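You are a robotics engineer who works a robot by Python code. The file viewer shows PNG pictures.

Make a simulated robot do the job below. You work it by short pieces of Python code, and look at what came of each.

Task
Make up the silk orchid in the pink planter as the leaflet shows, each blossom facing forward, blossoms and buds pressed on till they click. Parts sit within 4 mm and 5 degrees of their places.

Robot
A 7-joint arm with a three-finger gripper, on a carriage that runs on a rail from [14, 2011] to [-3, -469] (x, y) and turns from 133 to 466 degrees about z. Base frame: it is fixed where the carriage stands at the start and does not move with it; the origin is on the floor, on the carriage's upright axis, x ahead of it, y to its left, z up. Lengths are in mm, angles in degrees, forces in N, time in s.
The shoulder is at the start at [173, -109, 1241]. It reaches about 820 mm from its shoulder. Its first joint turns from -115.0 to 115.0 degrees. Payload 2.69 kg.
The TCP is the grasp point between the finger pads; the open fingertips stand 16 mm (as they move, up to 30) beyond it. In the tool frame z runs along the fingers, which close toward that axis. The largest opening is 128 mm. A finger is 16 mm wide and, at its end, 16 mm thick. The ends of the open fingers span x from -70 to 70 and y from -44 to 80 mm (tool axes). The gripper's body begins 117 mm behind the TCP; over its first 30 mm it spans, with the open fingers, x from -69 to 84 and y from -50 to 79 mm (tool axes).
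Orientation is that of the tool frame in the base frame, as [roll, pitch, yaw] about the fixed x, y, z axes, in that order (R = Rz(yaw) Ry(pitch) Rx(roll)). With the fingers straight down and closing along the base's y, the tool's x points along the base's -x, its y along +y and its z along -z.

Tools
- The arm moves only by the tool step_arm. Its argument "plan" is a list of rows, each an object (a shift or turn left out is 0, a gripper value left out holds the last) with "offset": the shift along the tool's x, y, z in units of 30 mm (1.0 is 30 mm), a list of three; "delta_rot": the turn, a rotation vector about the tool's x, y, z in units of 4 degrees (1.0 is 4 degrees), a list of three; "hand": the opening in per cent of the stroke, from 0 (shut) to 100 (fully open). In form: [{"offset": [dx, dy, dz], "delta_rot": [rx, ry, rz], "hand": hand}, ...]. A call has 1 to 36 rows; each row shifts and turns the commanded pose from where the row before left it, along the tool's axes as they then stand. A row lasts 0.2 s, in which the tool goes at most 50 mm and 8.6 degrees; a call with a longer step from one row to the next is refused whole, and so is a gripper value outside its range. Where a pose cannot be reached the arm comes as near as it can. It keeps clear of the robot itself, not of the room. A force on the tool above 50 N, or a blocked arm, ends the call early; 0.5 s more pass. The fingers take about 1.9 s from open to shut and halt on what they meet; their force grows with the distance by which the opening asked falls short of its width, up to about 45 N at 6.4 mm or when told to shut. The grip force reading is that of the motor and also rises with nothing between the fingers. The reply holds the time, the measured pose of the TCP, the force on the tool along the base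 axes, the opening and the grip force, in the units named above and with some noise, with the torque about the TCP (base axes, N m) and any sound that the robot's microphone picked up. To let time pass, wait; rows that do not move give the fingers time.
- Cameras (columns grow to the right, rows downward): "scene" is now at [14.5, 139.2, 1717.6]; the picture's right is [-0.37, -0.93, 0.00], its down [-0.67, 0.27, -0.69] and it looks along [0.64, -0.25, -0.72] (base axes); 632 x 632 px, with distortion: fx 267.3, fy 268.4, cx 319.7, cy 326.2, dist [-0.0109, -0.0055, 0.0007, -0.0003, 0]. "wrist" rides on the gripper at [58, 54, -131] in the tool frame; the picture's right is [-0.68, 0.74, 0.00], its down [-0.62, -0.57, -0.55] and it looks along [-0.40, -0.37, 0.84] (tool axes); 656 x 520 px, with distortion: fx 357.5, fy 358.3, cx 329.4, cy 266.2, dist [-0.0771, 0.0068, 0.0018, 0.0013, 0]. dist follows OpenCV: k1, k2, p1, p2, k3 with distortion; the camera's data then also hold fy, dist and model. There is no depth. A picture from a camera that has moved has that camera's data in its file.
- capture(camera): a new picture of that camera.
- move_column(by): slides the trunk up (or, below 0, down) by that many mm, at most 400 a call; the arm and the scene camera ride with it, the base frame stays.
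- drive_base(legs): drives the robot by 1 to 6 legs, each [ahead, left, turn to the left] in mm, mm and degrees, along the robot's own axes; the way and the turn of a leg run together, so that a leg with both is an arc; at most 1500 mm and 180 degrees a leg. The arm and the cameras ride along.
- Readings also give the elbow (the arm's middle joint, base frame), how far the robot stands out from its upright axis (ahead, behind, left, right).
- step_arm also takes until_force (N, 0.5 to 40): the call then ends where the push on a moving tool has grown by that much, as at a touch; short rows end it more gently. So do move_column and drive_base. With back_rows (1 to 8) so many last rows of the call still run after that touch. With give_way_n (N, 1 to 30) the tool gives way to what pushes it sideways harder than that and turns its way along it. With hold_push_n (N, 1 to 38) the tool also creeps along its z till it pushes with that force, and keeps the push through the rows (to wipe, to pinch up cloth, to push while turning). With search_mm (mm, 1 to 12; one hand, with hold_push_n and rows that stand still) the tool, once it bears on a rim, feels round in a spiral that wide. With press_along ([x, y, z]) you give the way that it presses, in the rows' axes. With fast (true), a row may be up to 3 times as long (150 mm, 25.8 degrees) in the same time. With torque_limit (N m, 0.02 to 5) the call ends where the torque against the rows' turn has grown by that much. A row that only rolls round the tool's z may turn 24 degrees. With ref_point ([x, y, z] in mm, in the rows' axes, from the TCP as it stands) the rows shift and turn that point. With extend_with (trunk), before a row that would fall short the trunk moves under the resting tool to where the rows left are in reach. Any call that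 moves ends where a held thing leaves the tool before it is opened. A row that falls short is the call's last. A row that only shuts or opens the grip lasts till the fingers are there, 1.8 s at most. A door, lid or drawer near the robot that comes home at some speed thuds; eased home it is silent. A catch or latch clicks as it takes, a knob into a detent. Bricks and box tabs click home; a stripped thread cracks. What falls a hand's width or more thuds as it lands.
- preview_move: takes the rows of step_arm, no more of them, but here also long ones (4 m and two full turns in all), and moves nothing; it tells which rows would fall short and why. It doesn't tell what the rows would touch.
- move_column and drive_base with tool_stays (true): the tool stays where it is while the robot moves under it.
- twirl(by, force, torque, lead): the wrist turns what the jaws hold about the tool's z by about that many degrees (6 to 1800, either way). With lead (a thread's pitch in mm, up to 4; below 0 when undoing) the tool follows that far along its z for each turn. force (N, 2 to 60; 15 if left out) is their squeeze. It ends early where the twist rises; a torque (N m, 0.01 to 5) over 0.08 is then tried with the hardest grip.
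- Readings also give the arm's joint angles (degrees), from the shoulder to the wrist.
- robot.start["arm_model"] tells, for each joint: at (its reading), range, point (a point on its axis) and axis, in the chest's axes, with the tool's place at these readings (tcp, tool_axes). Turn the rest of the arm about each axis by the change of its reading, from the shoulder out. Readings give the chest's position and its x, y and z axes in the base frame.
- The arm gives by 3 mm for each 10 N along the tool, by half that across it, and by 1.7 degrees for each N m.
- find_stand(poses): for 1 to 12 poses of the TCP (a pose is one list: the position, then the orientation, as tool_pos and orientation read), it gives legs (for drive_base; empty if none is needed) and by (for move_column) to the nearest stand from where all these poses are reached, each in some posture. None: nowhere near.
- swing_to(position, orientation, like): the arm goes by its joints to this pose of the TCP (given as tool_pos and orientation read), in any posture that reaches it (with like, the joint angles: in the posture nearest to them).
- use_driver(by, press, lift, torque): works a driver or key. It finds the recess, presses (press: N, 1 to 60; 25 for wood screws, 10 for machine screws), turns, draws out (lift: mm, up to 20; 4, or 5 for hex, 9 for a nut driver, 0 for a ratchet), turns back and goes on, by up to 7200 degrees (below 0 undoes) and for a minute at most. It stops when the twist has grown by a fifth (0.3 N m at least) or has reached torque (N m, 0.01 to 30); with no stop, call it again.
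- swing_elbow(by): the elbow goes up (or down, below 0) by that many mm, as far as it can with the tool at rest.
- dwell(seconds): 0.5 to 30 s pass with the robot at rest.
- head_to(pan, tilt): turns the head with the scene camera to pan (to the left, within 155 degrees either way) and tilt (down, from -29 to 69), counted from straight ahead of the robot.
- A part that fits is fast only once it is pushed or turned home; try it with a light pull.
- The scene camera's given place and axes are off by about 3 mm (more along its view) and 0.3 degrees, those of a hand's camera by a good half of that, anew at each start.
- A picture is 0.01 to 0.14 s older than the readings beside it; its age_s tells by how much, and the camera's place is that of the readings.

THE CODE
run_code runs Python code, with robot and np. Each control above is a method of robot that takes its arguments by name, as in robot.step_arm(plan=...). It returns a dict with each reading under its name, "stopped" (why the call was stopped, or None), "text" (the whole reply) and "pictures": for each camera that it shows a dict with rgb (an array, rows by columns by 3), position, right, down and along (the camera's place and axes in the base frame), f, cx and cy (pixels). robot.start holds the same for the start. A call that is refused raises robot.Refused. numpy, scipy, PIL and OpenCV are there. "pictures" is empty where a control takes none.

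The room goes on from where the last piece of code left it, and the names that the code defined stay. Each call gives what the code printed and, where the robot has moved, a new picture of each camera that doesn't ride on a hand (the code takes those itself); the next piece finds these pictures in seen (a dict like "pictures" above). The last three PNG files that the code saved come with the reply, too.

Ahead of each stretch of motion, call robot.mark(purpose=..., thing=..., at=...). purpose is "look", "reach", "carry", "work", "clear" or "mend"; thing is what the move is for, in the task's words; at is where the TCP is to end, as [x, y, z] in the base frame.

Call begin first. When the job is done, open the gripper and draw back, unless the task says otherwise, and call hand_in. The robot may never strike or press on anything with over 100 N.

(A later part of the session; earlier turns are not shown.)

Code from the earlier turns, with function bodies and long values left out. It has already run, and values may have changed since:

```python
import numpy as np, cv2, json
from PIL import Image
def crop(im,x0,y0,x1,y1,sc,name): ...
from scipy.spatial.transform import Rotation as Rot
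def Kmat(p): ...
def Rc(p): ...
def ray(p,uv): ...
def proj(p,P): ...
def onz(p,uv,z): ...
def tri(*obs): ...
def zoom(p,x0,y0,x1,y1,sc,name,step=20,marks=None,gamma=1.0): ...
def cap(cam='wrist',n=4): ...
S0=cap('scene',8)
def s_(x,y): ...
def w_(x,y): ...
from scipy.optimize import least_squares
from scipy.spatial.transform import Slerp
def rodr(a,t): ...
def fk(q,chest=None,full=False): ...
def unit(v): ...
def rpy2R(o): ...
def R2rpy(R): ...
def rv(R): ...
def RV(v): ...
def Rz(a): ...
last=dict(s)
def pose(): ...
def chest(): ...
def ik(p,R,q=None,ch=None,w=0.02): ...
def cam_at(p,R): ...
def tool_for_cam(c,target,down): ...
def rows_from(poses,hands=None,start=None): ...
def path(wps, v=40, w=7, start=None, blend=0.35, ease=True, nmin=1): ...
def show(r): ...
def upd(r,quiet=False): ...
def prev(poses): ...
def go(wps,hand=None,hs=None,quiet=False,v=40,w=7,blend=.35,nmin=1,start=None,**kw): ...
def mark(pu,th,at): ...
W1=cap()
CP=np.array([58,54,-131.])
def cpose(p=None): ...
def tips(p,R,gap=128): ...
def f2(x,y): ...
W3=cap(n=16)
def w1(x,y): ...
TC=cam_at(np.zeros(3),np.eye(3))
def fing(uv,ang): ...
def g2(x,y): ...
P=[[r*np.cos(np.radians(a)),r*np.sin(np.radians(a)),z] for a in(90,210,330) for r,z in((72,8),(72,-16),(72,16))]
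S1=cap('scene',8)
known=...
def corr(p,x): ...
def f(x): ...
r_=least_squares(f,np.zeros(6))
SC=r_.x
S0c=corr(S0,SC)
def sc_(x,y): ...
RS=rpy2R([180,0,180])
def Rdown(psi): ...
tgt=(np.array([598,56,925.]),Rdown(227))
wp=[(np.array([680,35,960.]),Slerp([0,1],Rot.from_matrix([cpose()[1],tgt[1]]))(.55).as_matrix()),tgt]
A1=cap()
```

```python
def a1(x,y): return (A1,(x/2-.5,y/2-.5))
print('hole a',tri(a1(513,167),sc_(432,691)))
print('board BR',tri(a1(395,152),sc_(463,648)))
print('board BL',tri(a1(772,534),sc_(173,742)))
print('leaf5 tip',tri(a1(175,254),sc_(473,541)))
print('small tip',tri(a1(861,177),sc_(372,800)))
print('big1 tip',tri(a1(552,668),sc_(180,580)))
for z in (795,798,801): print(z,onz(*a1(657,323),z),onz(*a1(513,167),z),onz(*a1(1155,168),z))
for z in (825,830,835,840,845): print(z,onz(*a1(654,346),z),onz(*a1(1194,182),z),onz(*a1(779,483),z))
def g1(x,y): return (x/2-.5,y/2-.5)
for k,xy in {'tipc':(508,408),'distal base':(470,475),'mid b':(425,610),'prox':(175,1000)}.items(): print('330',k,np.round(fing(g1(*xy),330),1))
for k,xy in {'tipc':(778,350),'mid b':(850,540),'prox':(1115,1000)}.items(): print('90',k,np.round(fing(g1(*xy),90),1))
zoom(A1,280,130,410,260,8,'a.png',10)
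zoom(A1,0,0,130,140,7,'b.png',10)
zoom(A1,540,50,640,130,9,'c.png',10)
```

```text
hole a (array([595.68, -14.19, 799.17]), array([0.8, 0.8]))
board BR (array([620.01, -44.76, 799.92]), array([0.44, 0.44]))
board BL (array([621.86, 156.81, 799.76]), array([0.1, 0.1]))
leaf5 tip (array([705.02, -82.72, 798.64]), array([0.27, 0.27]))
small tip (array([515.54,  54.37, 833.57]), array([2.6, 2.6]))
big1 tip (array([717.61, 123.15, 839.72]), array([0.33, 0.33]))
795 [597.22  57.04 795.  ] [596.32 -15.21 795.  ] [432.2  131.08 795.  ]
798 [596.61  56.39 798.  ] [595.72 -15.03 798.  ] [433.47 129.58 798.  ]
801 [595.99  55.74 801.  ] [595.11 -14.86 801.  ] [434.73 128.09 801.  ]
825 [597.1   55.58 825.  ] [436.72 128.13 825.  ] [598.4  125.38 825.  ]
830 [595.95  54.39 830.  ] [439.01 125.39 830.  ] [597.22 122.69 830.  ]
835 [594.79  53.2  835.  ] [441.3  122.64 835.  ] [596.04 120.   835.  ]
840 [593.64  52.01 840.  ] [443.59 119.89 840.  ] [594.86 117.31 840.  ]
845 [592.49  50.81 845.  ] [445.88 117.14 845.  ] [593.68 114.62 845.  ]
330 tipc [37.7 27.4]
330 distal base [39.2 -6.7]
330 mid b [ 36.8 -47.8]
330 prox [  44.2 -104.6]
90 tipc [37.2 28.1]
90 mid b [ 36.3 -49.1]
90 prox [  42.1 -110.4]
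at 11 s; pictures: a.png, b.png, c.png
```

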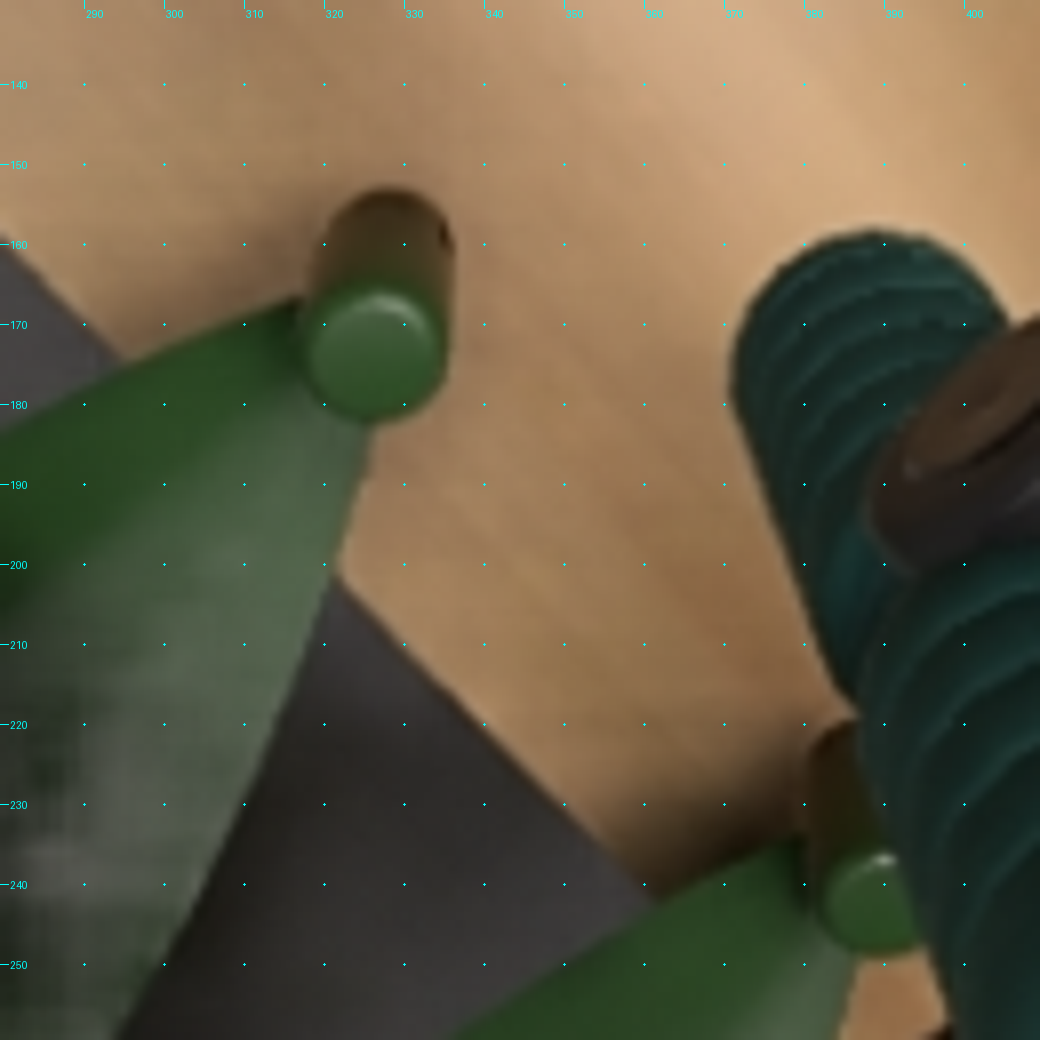

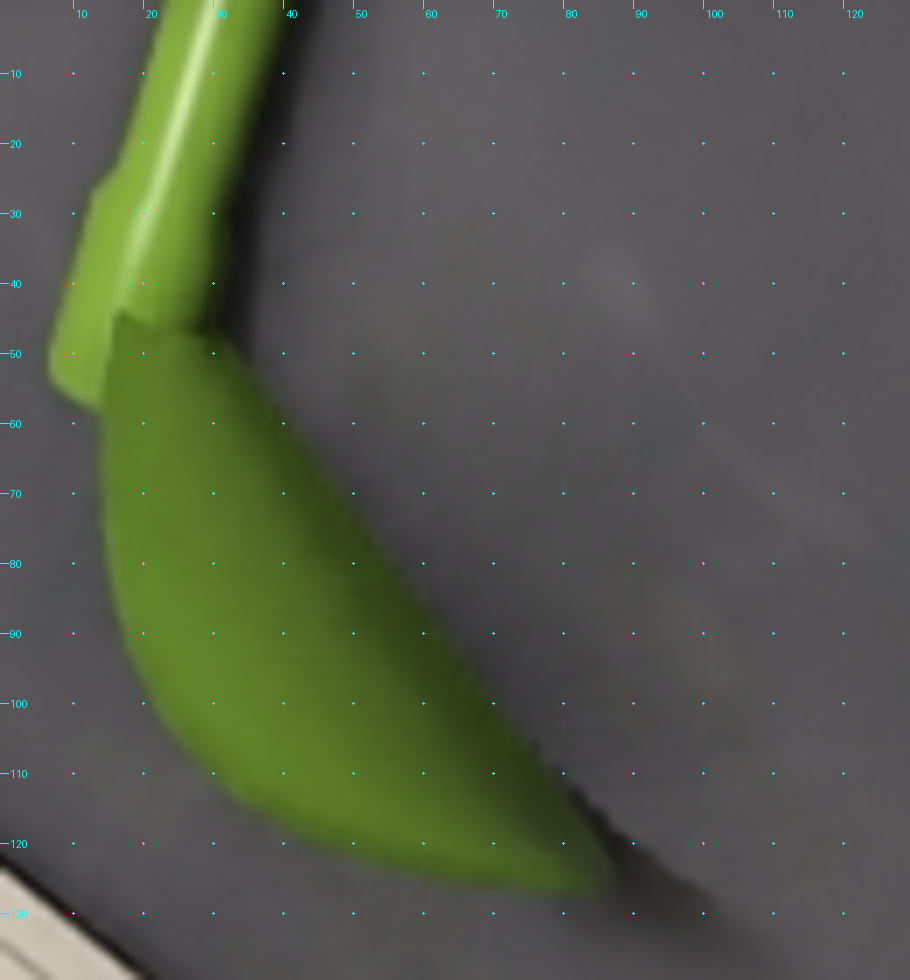

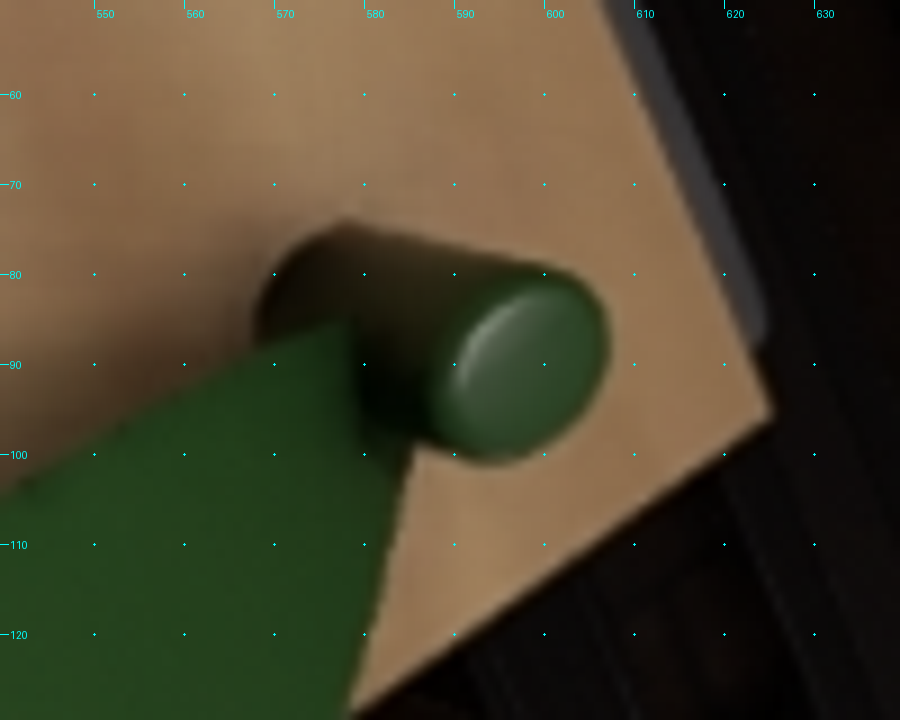

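```python
def teal(p):
    a=p['rgb'].astype(float); return (a[...,1]-a[...,0]>0.28*a[...,1])&(a[...,2]>0.72*a[...,1])
def sphere_fit(pts,ang,rad=8):
    rs=[ray(TC,uv) for uv in pts]; e=np.array([np.cos(np.radians(ang)),np.sin(np.radians(ang)),0]); n=np.array([-e[1],e[0],0])
    def f(x):
        c=e*x[0]+[0,0,x[1]]; return [np.linalg.norm(np.cross(c-o,d))-rad for o,d in rs]
    r=least_squares(f,[fing(np.mean(pts,0),ang if ang!=210 else 210)[0] if ang!=210 else 50,10]); return r.x,np.std(r.fun)
zoom(W3,130,165,200,235,10,None,10).save('t1.png'); zoom(A1,215,175,285,245,10,None,10).save('t2.png')
def hcat(ims,name):
    W=sum(i.width for i in ims);H=max(i.height for i in ims);o=Image.new('RGB',(W,H));x=0
    for i in ims:o.paste(i,(x,0));x+=i.width
    o.save(name)
def circ(c,r,n=40):
    d=unit(c-CP); a=unit(np.cross(d,[0,0,1.])); b=np.cross(d,a); return [c+r*(np.cos(t)*a+np.sin(t)*b) for t in np.linspace(0,6.28,n)]
def tipc(r,z,a): return np.array([r*np.cos(np.radians(a)),r*np.sin(np.radians(a)),z])
o=[];o2=[]
for a in(330,90,210):
    c=proj(TC,tipc(72,8,a)); o.append(zoom(W3,c[0]-30,c[1]-30,c[0]+30,c[1]+30,7,None,10,marks=proj(TC,circ(tipc(72,8,a),8)),gamma=.7))
    c=proj(TC,tipc(36.8,22,a)); o2.append(zoom(A1,c[0]-30,c[1]-30,c[0]+30,c[1]+30,7,None,10,marks=proj(TC,circ(tipc(36.8,22,a),8)),gamma=.7))
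hcat(o,'a.png');hcat(o2,'b.png')
import os; os.remove('t1.png'); os.remove('t2.png')
```

```text
at 11 s; pictures: a.png, b.png
```

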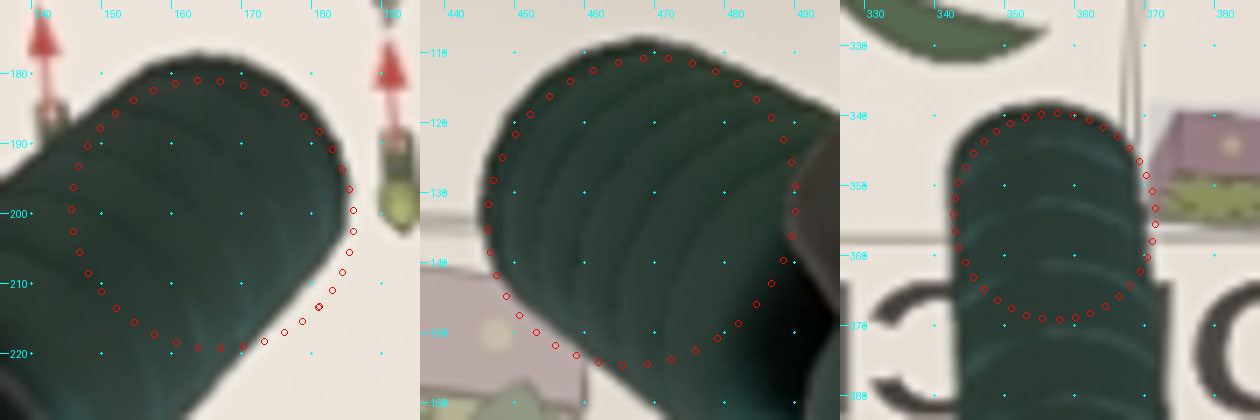

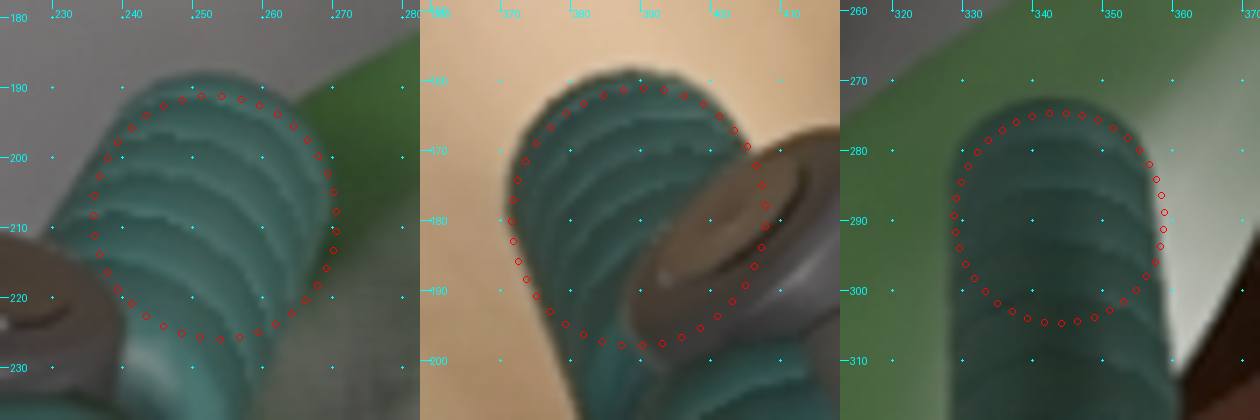

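```python
from scipy.ndimage import map_coordinates, gaussian_filter
def samp(img,uv): return np.stack([map_coordinates(img[...,k],[uv[...,1],uv[...,0]],order=1,mode='nearest') for k in range(3)],-1)
def finger_edges(p,gap,zc):
    img=gaussian_filter(p['rgb'].astype(float),(.6,.6,0)); out=[]
    for a in(330,90,210):
        c=tipc(gap/2+8,zc,a); d=unit(c-CP); e1=unit(np.cross(d,[0,0,1.])); e2=np.cross(d,e1)
        if e2[2]<0: e2=-e2
        S=[(c,np.cos(t)*e1+np.sin(t)*e2) for t in np.linspace(0,np.pi,14)]
        for dz in(4,8,12):
            for sg in(1,-1): S.append((c-[0,0,dz],sg*e1))
        for cc,n in S:
            u0=proj(TC,cc+8*n);u1=proj(TC,cc+9*n);nn=unit(u1-u0);t=np.arange(-5,5.01,.25)
            v=samp(img,u0+t[:,None]*nn);g=np.linalg.norm(np.gradient(v,axis=0),axis=1);i=g.argmax()
            if 2<i<len(t)-3 and g[i]>2:
                w=g[i-3:i+4]**4; out.append((a,u0+nn*(t[i-3:i+4]@w/w.sum())))
    return out
FE=[(128,finger_edges(W3,128,8)),(128,finger_edges(W1,128,8)),(57.6,finger_edges(A1,57.6,22))]
def capd(o,d,c):
    # distance of a ray from the finger's axis segment ending at c
    zs=np.linspace(0,30,121); P=c-np.outer(zs,[0,0,1.]); return np.linalg.norm(np.cross(P-o,d),axis=1).min()
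def f(x):
    c=corr(TC,x[:6]); res=[]
    for gap,E in FE:
        zc=8 if gap>100 else x[6]
        for a,uv in E:
            o,d=ray(c,uv); res.append((capd(o,d,tipc(gap/2+8+x[8],zc,a))-x[7])/.15)
    return np.r_[res,x[:3]/.17,x[3:6]/np.array([1.2,1.2,2]),x[8]/.5]
r_=least_squares(f,np.r_[np.zeros(6),22,8,0],loss='soft_l1'); print(r_.x,np.std(r_.fun[:-7])*.15,len(r_.fun))
WC=r_.x[:6]; print(corr(TC,WC)['position'])
```

```text
[-0.4  -0.25  0.13 -0.22  2.77 -0.98 22.44  7.9   0.27] 0.2786838835504135 180
[  56.84   52.63 -133.34]
at 11 s; pictures: none, as the robot has not moved
```

```python
def pct(gap): return float(np.clip(gap/1.28,0,100))
def grip(gap,n=1,**kw):
    return upd(robot.step_arm(plan=[{'hand':pct(gap)}]*n,**kw))
def mv(wps,**kw):
    kw.setdefault('start',cpose()); r=go(wps,**kw); c=cpose(); print(' cam-err',c[0]-np.array(wps[-1][0]),rv(c[1]@wps[-1][1].T)); return r
G=(np.array([596.8,55.8,835.]),Rdown(227))
mark('reach','a big leaf',G[0])
r=mv([G],hand=pct(26),v=22)
A2=cap(); zoom(A2,230,130,430,330,5,'a.png',10)
```

```text
t 12.7 pos [596.7, 55.2, 836.8] ori [179.8, -0.1, -90.3] F [-1.2, -0.4, 0.7] T [-0.02, 0.01, 0.01] gap 25.9 gf 1.2 
 q [-9.6, 5.2, 69.3, 93.1, -5.3, 20.5, -90.5] chest [-1.0, -1.8, 1259.2]  
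  >> joints allow a turn about the tool's z of: [280.0, -90.0]
 err [-0.1 -0.6  1.8] [-0.1  0.2 -0.3]
 cam-err [ 1.51 -0.53 -0.31] [ 0.05  0.07 -0.15]
at 13 s; pictures: scene, a.png
```

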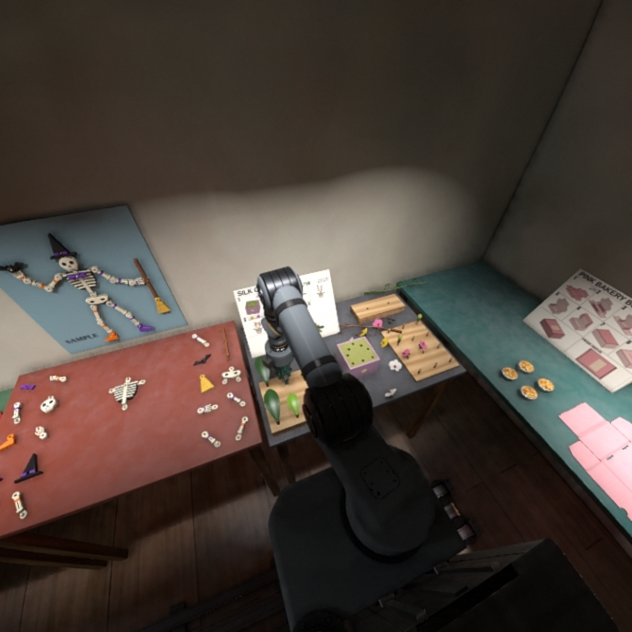

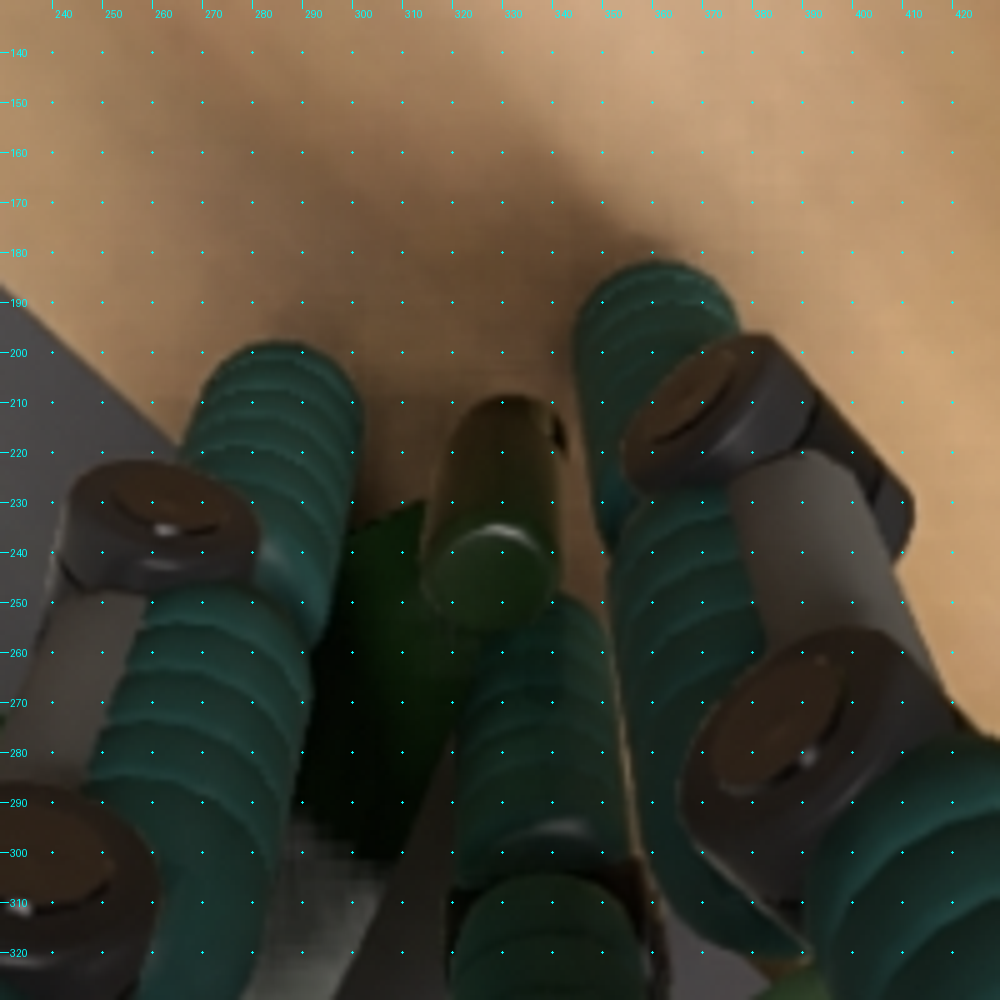

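```python
print(tri((A2,(327.5,245.3)),(A1,(326.3,173.4))), onz(A2,(327.5,245.3),824), cpose(A2)[0])
TCc=corr(TC,WC)
def inhand_z(uv,z,c=None):
    return onz(c or TCc,uv,z)
print(inhand_z((327.5,245.3),11),inhand_z((327.5,245.3),11,TC))
E=finger_edges(A2,25.9,20)
def fitz(E,gap):
    def f(x):
        return [(capd(*ray(TCc,uv),tipc(gap/2+8+x[1],x[0],a))-7.9)/.15 for a,uv in E]
    r=least_squares(f,[20,0],loss='cauchy'); return r.x,np.median(np.abs(r.fun))*.15
print(fitz(E,25.9))
```

```text
(array([596.68,  53.9 , 831.43]), array([0.75, 0.75])) [600.17  56.5  824.  ] [598.31  55.27 834.69]
[-2.98 -2.87 11.  ] [-1.36 -1.99 11.  ]
(array([22.32,  0.12]), np.float64(0.22351164637803048))
at 13 s; pictures: none, as the robot has not moved
```

```python
def wc(p): return corr(p,WC)
for nm,cf in(('raw',lambda p:p),('cor',wc)):
    print(nm)
    print(' A1 foot',onz(cf(A1),(327.8,161.3),799.5),'A2 foot',onz(cf(A2),(331.3,219.3),799.5))
    for z in(820,824,828): print(' ',z,onz(cf(A1),(326.3,173.4),z),onz(cf(A2),(327.5,245.3),z))
print(fk(last['joint angles'],chest())[0])
zoom(A2,0,0,656,520,2,'a.png',20)
```

```text
raw
 A1 foot [596.56  56.13 799.5 ] A2 foot [597.95  56.84 799.5 ]
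  820 [598.78  57.14 820.  ] [601.74  58.17 820.  ]
  824 [597.85  56.18 824.  ] [600.17  56.5  824.  ]
  828 [596.92  55.22 828.  ] [598.59  54.83 828.  ]
cor
 A1 foot [596.38  56.97 799.5 ] A2 foot [598.55  58.25 799.5 ]
  820 [598.77  58.1  820.  ] [602.59  59.77 820.  ]
  824 [597.88  57.15 824.  ] [601.05  58.11 824.  ]
  828 [596.98  56.2  828.  ] [599.51  56.46 828.  ]
[597.14  53.68 836.32]
at 13 s; pictures: a.png
```

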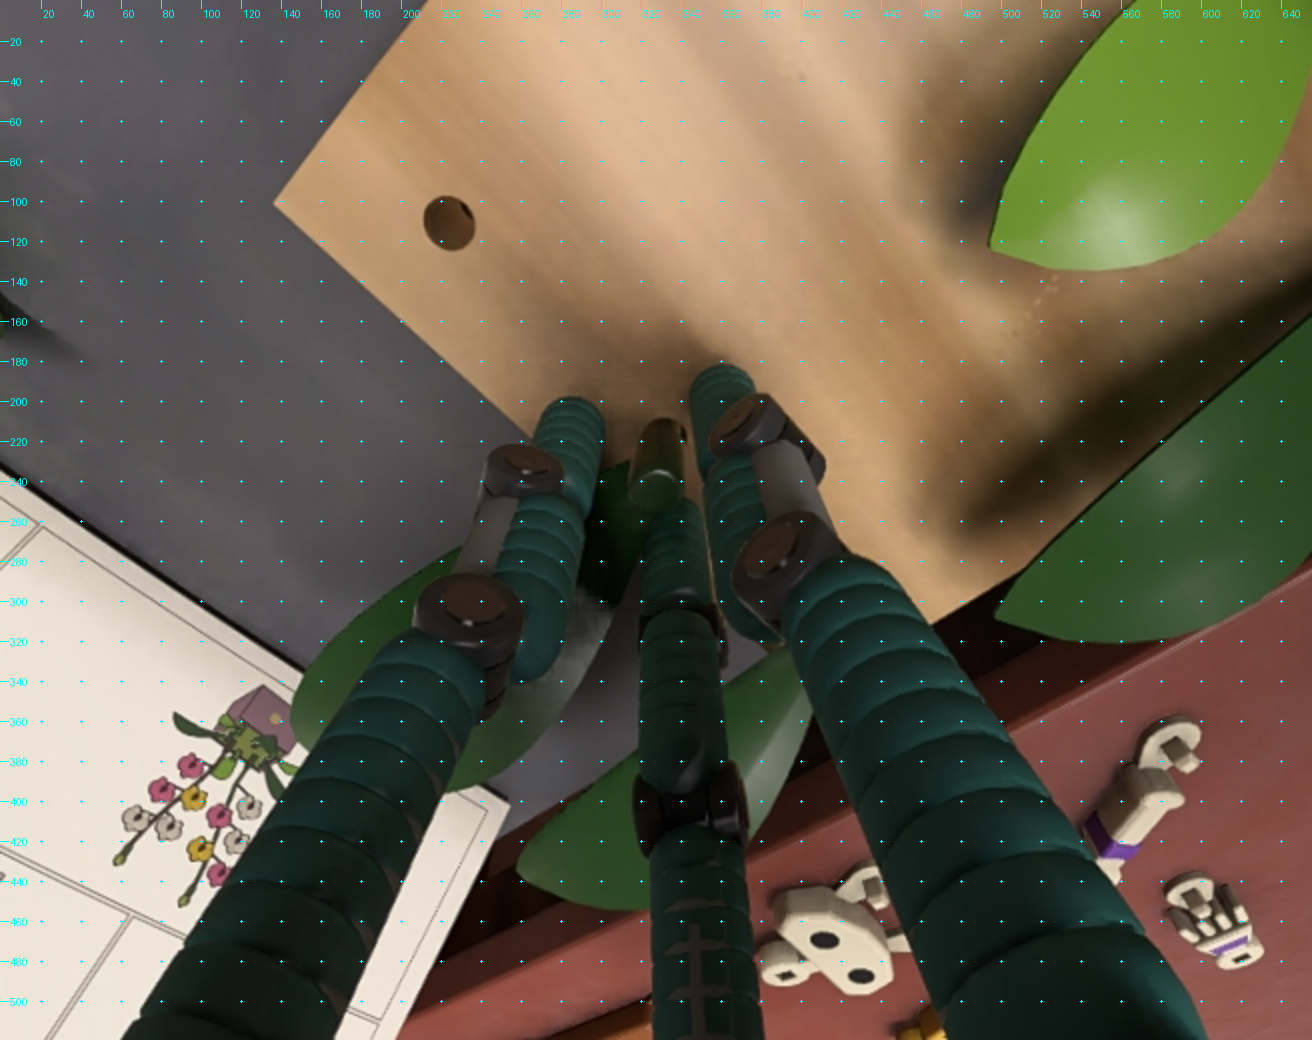

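```python
def rel(d,hand=None,rot=(0,0,0),n=1,quiet=False,**kw):
    p,R=cpose(); rows=[]
    for i in range(n):
        row={'offset':[float(x) for x in R.T@np.array(d,float)/30/n],'delta_rot':[float(x) for x in R.T@np.array(rot,float)/4/n]}
        if hand is not None: row['hand']=hand
        rows.append(row)
    return upd(robot.step_arm(plan=rows,**kw),quiet)
R_=cpose()[1]
r=upd(robot.step_arm(plan=[{'offset':[float(x) for x in R_.T@np.array([.6,2,0])/30],'hand':pct(20)},{'hand':pct(8.5)}]))
A3=cap(); zoom(A3,230,130,430,330,5,'a.png',10)
```

```text
t 18.1 pos [598.1, 56.2, 835.4] ori [179.7, -0.3, -89.8] F [-2.2, -1.8, 0.4] T [-0.1, 0.01, -0.02] gap 24.1 gf 45.0 
 q [-9.7, 5.1, 69.6, 92.5, -6.0, 21.0, -90.3] chest [-1.3, -2.0, 1259.3]  
  >> joints allow a turn about the tool's z of: [280.0, -90.0]
at 19 s; pictures: scene, a.png
```

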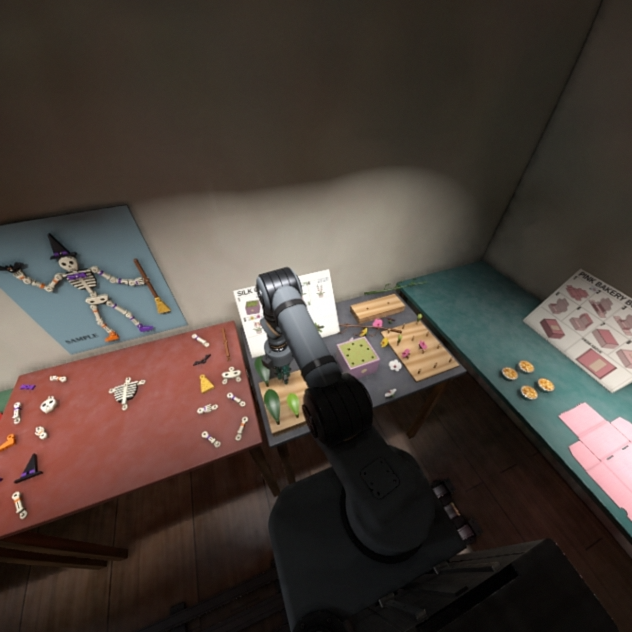

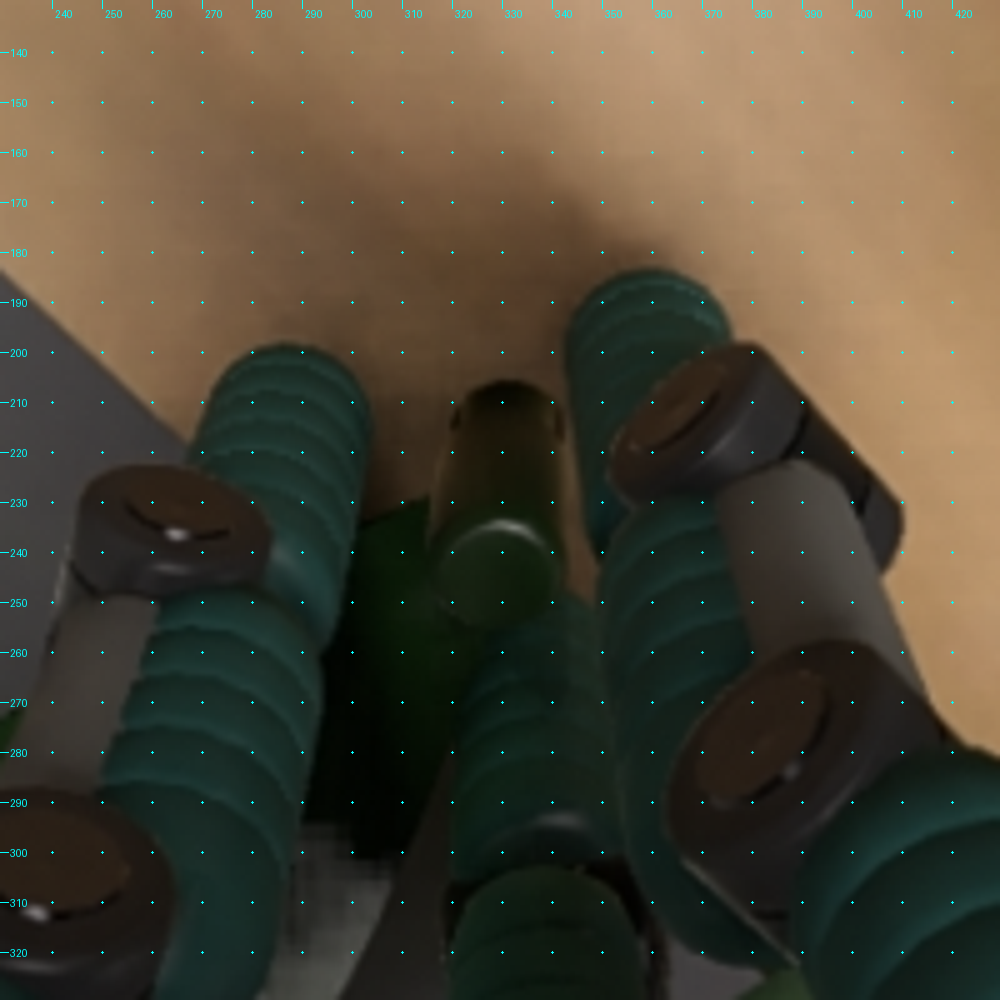

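```python
# lying small leaf: head length, root
def b7(x,y): return (A1,(x/7-.5,y/7-.5))
hb=onz(*b7(165,205),772);ht=onz(*b7(110,400),772); print(hb,ht,np.linalg.norm(hb-ht))
for z in(774,776,778): print(z,onz(*b7(118,312),z))
print(onz(*b7(212,330),770))
# big3 stalk in A1: root corners
def c9(x,y): return (A1,(540+x/9-.5,50+y/9-.5))
for z in(812,815,818,821,824,827,830): print(z,'top',onz(*c9(522,370),z),'rootR',onz(*c9(348,322),z),'rootL',onz(*c9(412,452),z))
print('foot',onz(*c9(335,305),799.5))
print('big3 tip',tri(a1(893,432),a1(996,617)[:0]+(A2,(996/2-.5,617/2-.5))), tri((A2,(996/2-.5,617/2-.5)),sc_(240,780)))
print('big1 tip',tri(a1(552,668),(A2,(516/2-.5,868/2-.5)),sc_(180,580)))
print('small tip',tri(a1(861,177),(A2,(989/2-.5,247/2-.5)),sc_(372,800)))
zoom(A1,420,0,640,240,5,'a.png',10)
```

```text
[ 693.43 -162.02  772.  ] [ 715.27 -158.33  772.  ] 22.1567217493544
774 [ 705.4  -160.31  774.  ]
776 [ 704.26 -159.18  776.  ]
778 [ 703.12 -158.05  778.  ]
[ 701.91 -153.71  770.  ]
812 top [430.25 135.79 812.  ] rootR [439.23 124.14 812.  ] rootL [439.19 135.79 812.  ]
815 top [431.63 134.14 815.  ] rootR [440.5  122.62 815.  ] rootL [440.46 134.14 815.  ]
818 top [433.01 132.48 818.  ] rootR [441.77 121.11 818.  ] rootL [441.73 132.48 818.  ]
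821 top [434.39 130.83 821.  ] rootR [443.04 119.6  821.  ] rootL [443.   130.82 821.  ]
824 top [435.77 129.17 824.  ] rootR [444.32 118.08 824.  ] rootL [444.27 129.17 824.  ]
827 top [437.15 127.51 827.  ] rootR [445.59 116.57 827.  ] rootL [445.54 127.51 827.  ]
830 top [438.53 125.86 830.  ] rootR [446.86 115.06 830.  ] rootL [446.81 125.86 830.  ]
foot [434.22 128.64 799.5 ]
big3 tip (array([556.5 , 126.82, 841.03]), array([2.09, 2.09])) (array([556.36, 124.84, 840.35]), array([2.68, 2.68]))
big1 tip (array([720.59, 123.08, 836.72]), array([1.77, 1.99, 0.78]))
small tip (array([516.49,  54.97, 832.93]), array([1.9 , 1.89, 3.45]))
at 19 s; pictures: a.png
```

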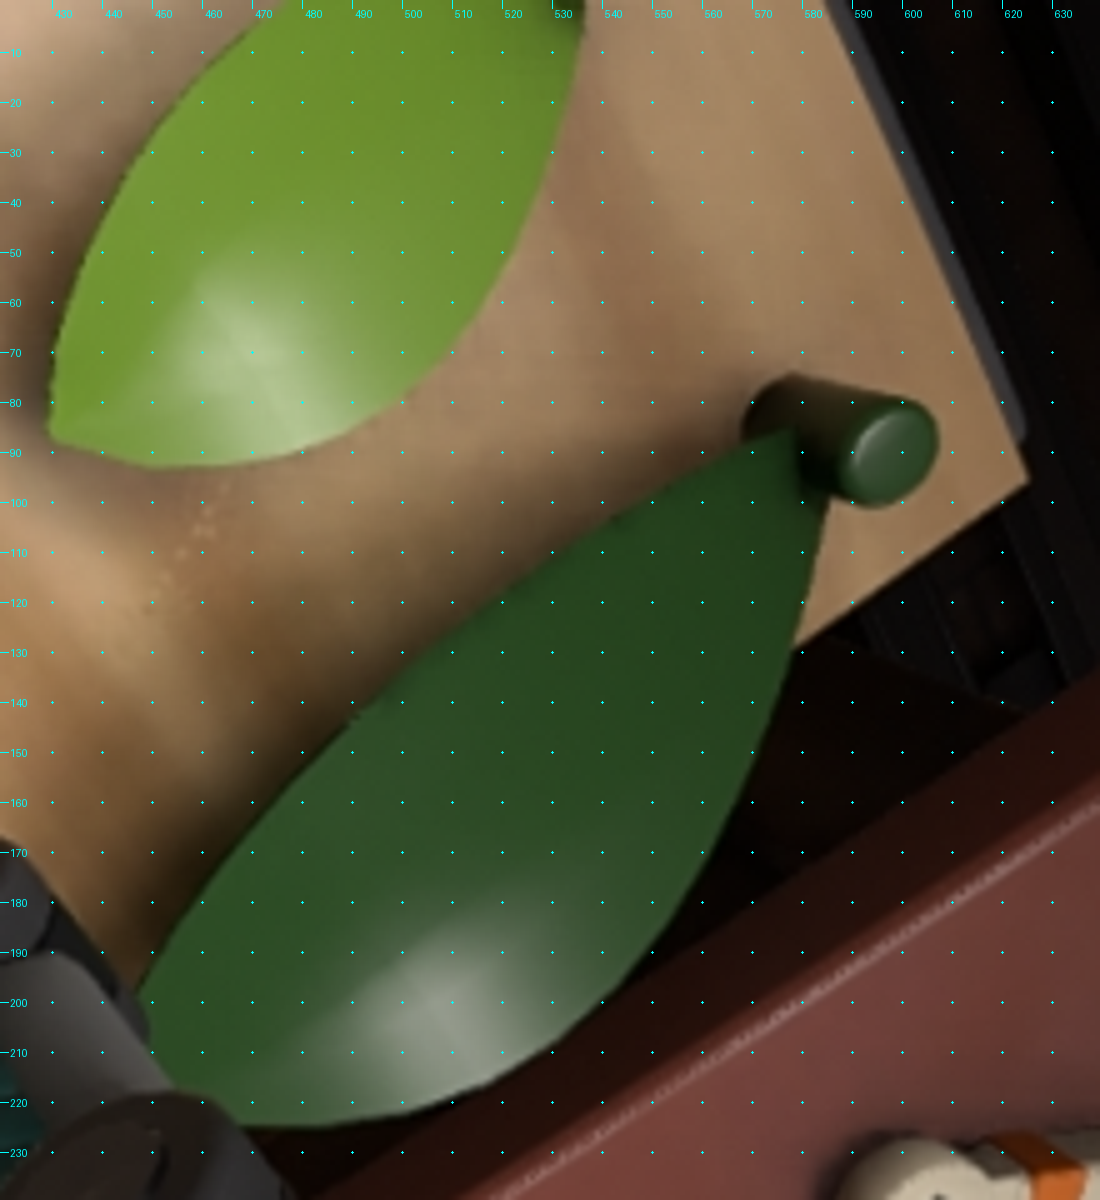

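```python
p_,R_=cpose(); Gz=p_.copy()
mark('carry','a big leaf',[581,-299,890])
r=mv([(p_+[0,0,45],R_),(p_+[0,-5,100],R_)],v=25)
A4=cap(); hcat([zoom(A3,130,130,430,420,2.4,None,20),zoom(A4,130,130,430,420,2.4,None,20)],'a.png'); zoom(A4,280,140,380,280,7,'b.png',10)
```

```text
t 22.8 pos [600.1, 53.8, 934.6] ori [179.8, -0.2, -89.8] F [0.2, -0.1, 0.4] T [-0.02, 0.01, 0.02] gap 19.7 gf 44.8 
 q [-8.6, 4.1, 52.3, 100.6, -8.2, 31.6, -93.7] chest [-0.9, -1.7, 1259.3]  
  >> joints allow a turn about the tool's z of: [280.0, -80.0]
 err [ 1.11  2.41 -0.28] [-0.02 -0.05 -0.13]
 cam-err [0.47 2.45 0.08] [ 0.18 -0.   -0.06]
at 24 s; pictures: scene, a.png, b.png
```

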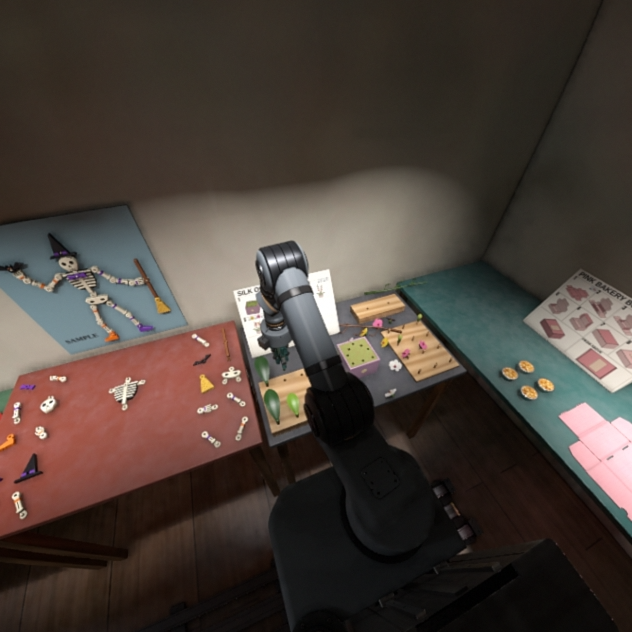

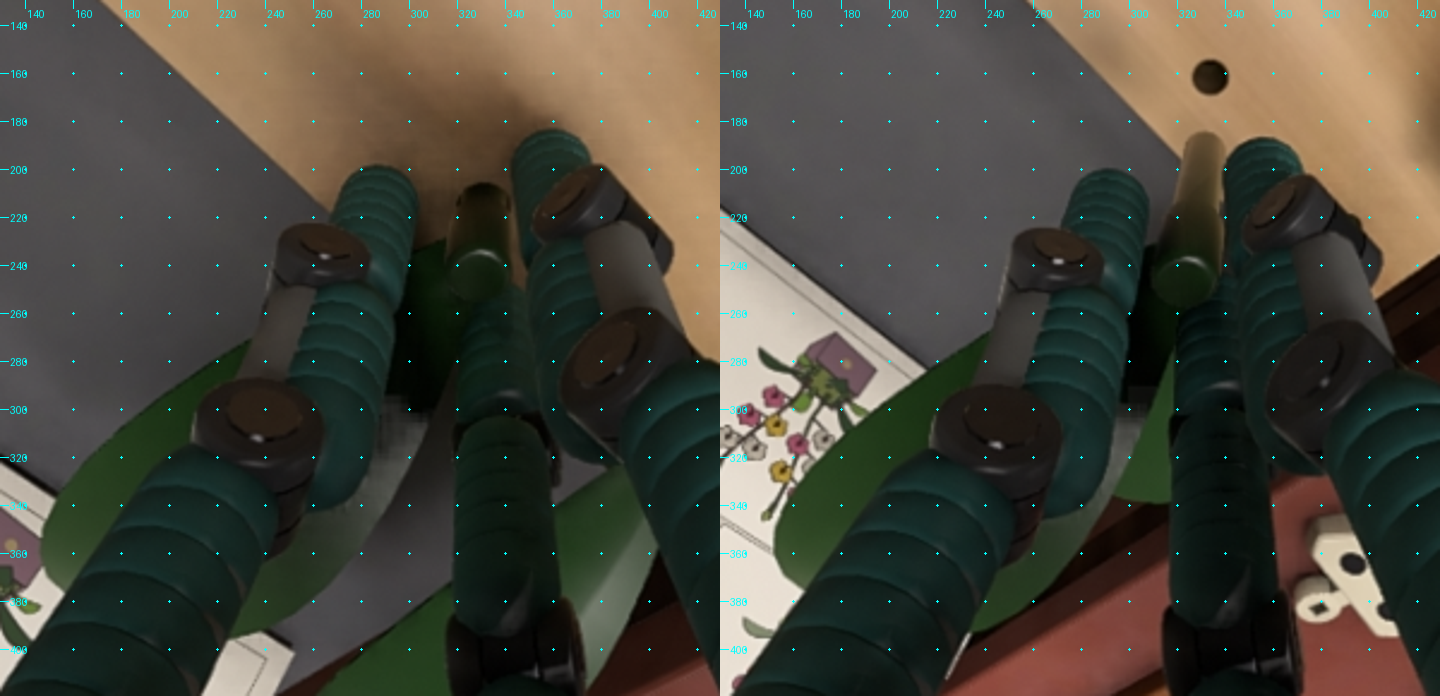

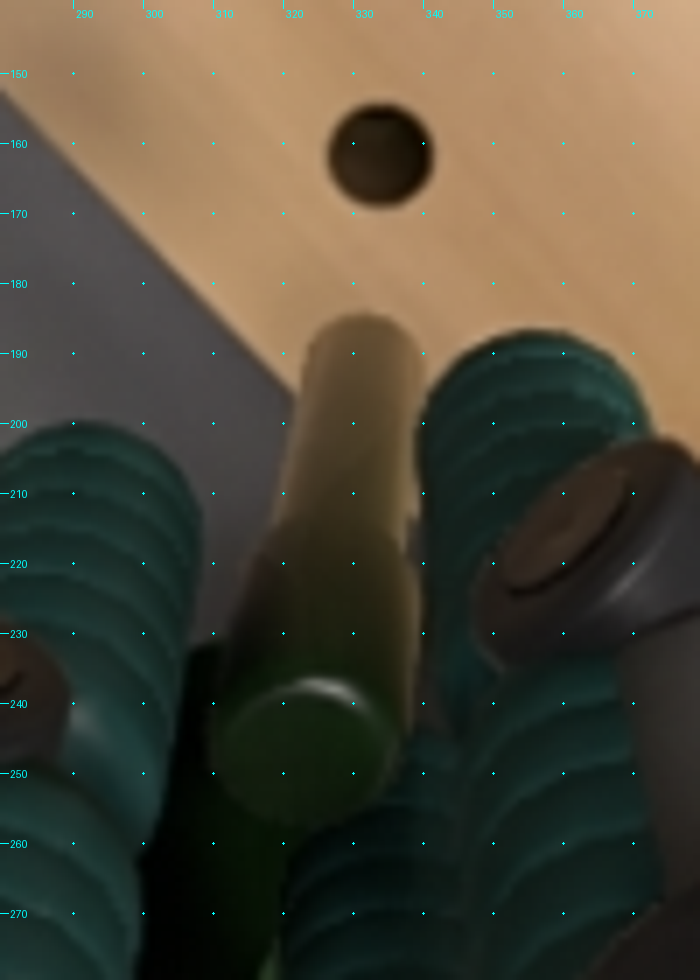

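```python
def onplane(p,uv,P0,n):
    o,d=ray(p,uv); n=np.array(n,float); return o+d*((np.array(P0,float)-o)@n)/(d@n)
for c in(TCc,TC):
    t=onplane(c,(322.6,247),[0,0,0],[1,0,0]); ft=onplane(c,(331.3,192.5),[0,0,0],[1,0,0]); print(t,ft,np.linalg.norm(t-ft),unit(ft-t))
    for z in(8,11,14): print(z,onz(c,(322.6,247),z),onz(c,(331.3,192.5),z+55),onz(c,(331.3,192.5),z+60))
print(onz(A4,(334,161.8),799.5))
# total stalk length from the lying small leaves
print(tri(sc_(605,583),w_(1020,35)[:0]+sc_(605,583))[0] if 0 else '', onz(*sc_(605,581),771),onz(*sc_(563,524),772),onz(*sc_(775,860),771),onz(*sc_(703,801),772))
zoom(A4,0,0,656,520,2,'a.png',20)
```

```text
[ 0.   -3.09  5.84] [ 0.    2.61 62.36] 56.80888151331897 [0.   0.1  0.99]
8 [-0.88 -3.96  8.  ] [-0.19  2.45 63.  ] [-1.64  1.17 68.  ]
11 [-2.11 -5.16 11.  ] [-1.06  1.68 66.  ] [-2.51  0.41 71.  ]
14 [-3.33 -6.36 14.  ] [-1.93  0.92 69.  ] [-3.38 -0.36 74.  ]
[-0.   -3.76  9.79] [ 0.    1.87 66.45] 56.93629942754385 [0.  0.1 1. ]
8 [ 0.74 -3.03  8.  ] [ 1.01  2.78 63.  ] [-0.46  1.46 68.  ]
11 [-0.5  -4.26 11.  ] [ 0.13  1.99 66.  ] [-1.34  0.67 71.  ]
14 [-1.73 -5.49 14.  ] [-0.75  1.2  69.  ] [-2.22 -0.12 74.  ]
[597.26  57.46 799.5 ]
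 [ 655.31 -166.48  771.  ] [ 715.12 -157.9   772.  ] [ 412.95 -179.65  771.  ] [ 467.27 -154.91  772.  ]
at 24 s; pictures: a.png
```

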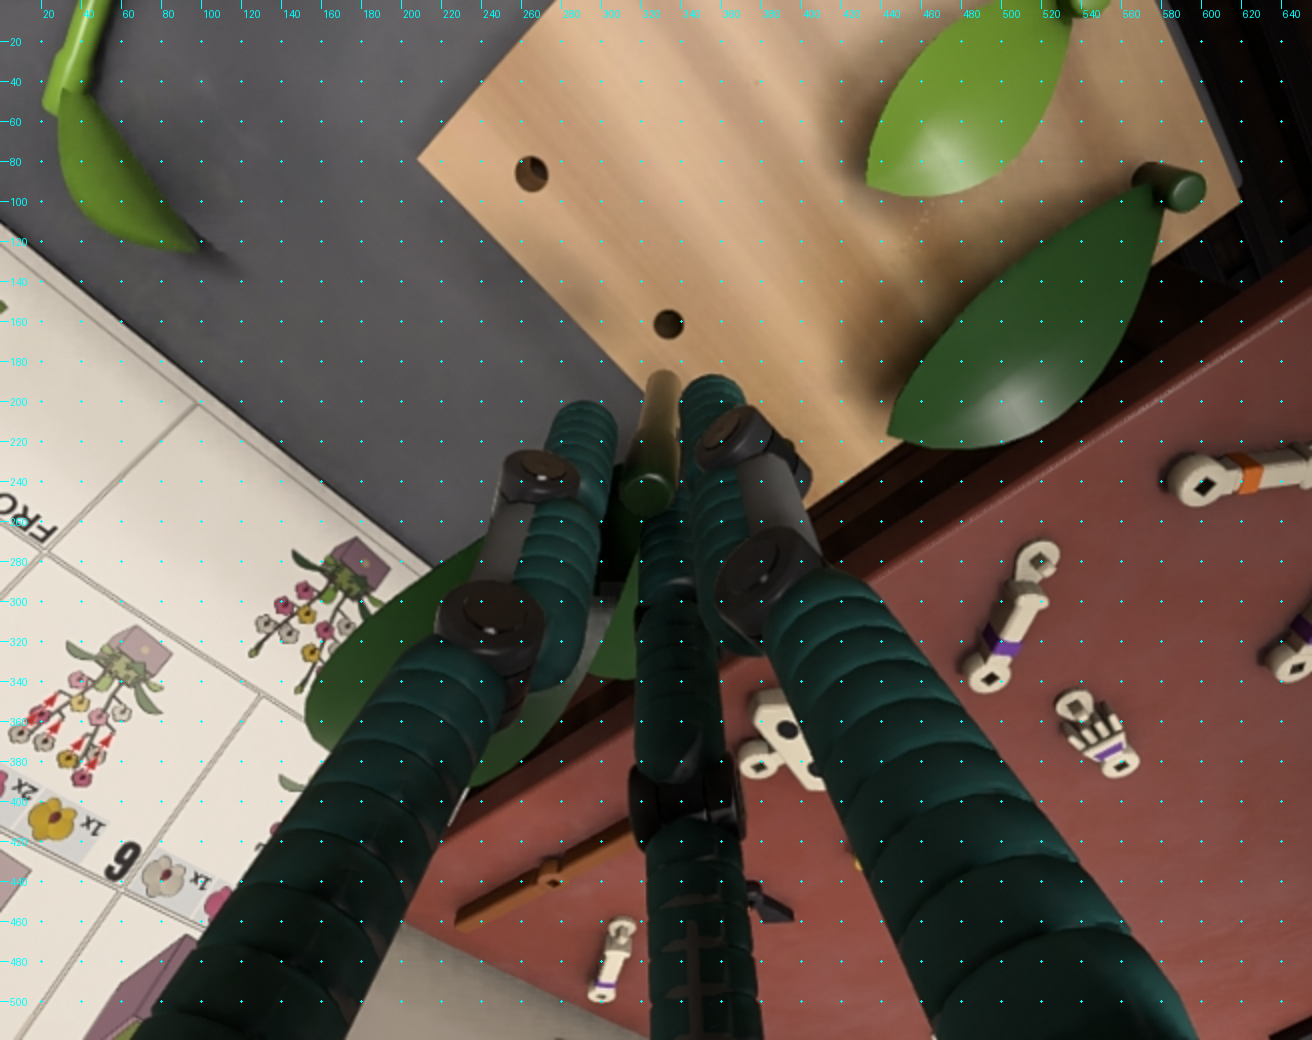

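```python
def frame(z,x):
    z=unit(z); x=unit(np.array(x,float)-z*(z@np.array(x,float))); return np.c_[x,np.cross(z,x),z]
def az(a): return np.array([np.cos(np.radians(a)),np.sin(np.radians(a)),0])
def place_pose(pt_t,ax_t,fw_t,pt_w,azim):
    # point pt_t, axis ax_t (down) and forward fw_t in tool axes -> tool pose
    R=frame([0,0,-1],az(azim))@frame(ax_t,fw_t).T; return np.array(pt_w,float)-R@np.array(pt_t,float),R
H={'R':np.array([581.3,-298.5,849.]),'L':np.array([583.5,-206.3,849.]),'F':np.array([536.9,-251.7,849.]),'FL':np.array([539,-207.9,849.]),'FR':np.array([536.9,-295.9,849.]),'B':np.array([628.2,-253.3,849.])}
ft=np.array([0,2.3,64.]); axs=unit([0,.1,1]); fw=np.array([0,-1,0.])
T=place_pose(ft,axs,fw,H['R']+[0,0,14],-90); print(T[0],R2rpy(T[1]))
def mid(A,B,t,dz=0,d=(0,0,0)): return (A[0]*(1-t)+B[0]*t+[0,0,dz]+np.array(d),Slerp([0,1],Rot.from_matrix([A[1],B[1]]))(t).as_matrix())
wp=[mid(cpose(),T,.6,15),T]
prev(path(wp))
mark('carry','a big leaf',T[0]-[0,0,48])
r=mv(wp)
A5=cap(); zoom(A5,0,0,656,520,2,'a.png',20); zoom(A5,280,140,380,280,7,'b.png',10)
```

```text
[ 581.3  -294.42  926.91] [-174.29    0.   -180.  ]
preview: every row is in reach
t 29.4 pos [578.9, -296.6, 929.3] ori [-173.8, 0.3, 179.6] F [0.9, -0.3, -0.6] T [-0.01, 0.0, -0.02] gap 19.3 gf 44.9 
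 q [8.7, 25.1, 60.0, 82.5, -19.1, 39.7, -36.4] chest [-1.0, -1.6, 1259.3]  
  >> joints allow a turn about the tool's z of: [230.0, -140.0]
 err [-2.4  -2.18  2.39] [-0.49 -0.3  -0.4 ]
 cam-err [-2.25 -0.94  2.32] [-0.46 -0.36 -0.2 ]
at 30 s; pictures: scene, a.png, b.png
```

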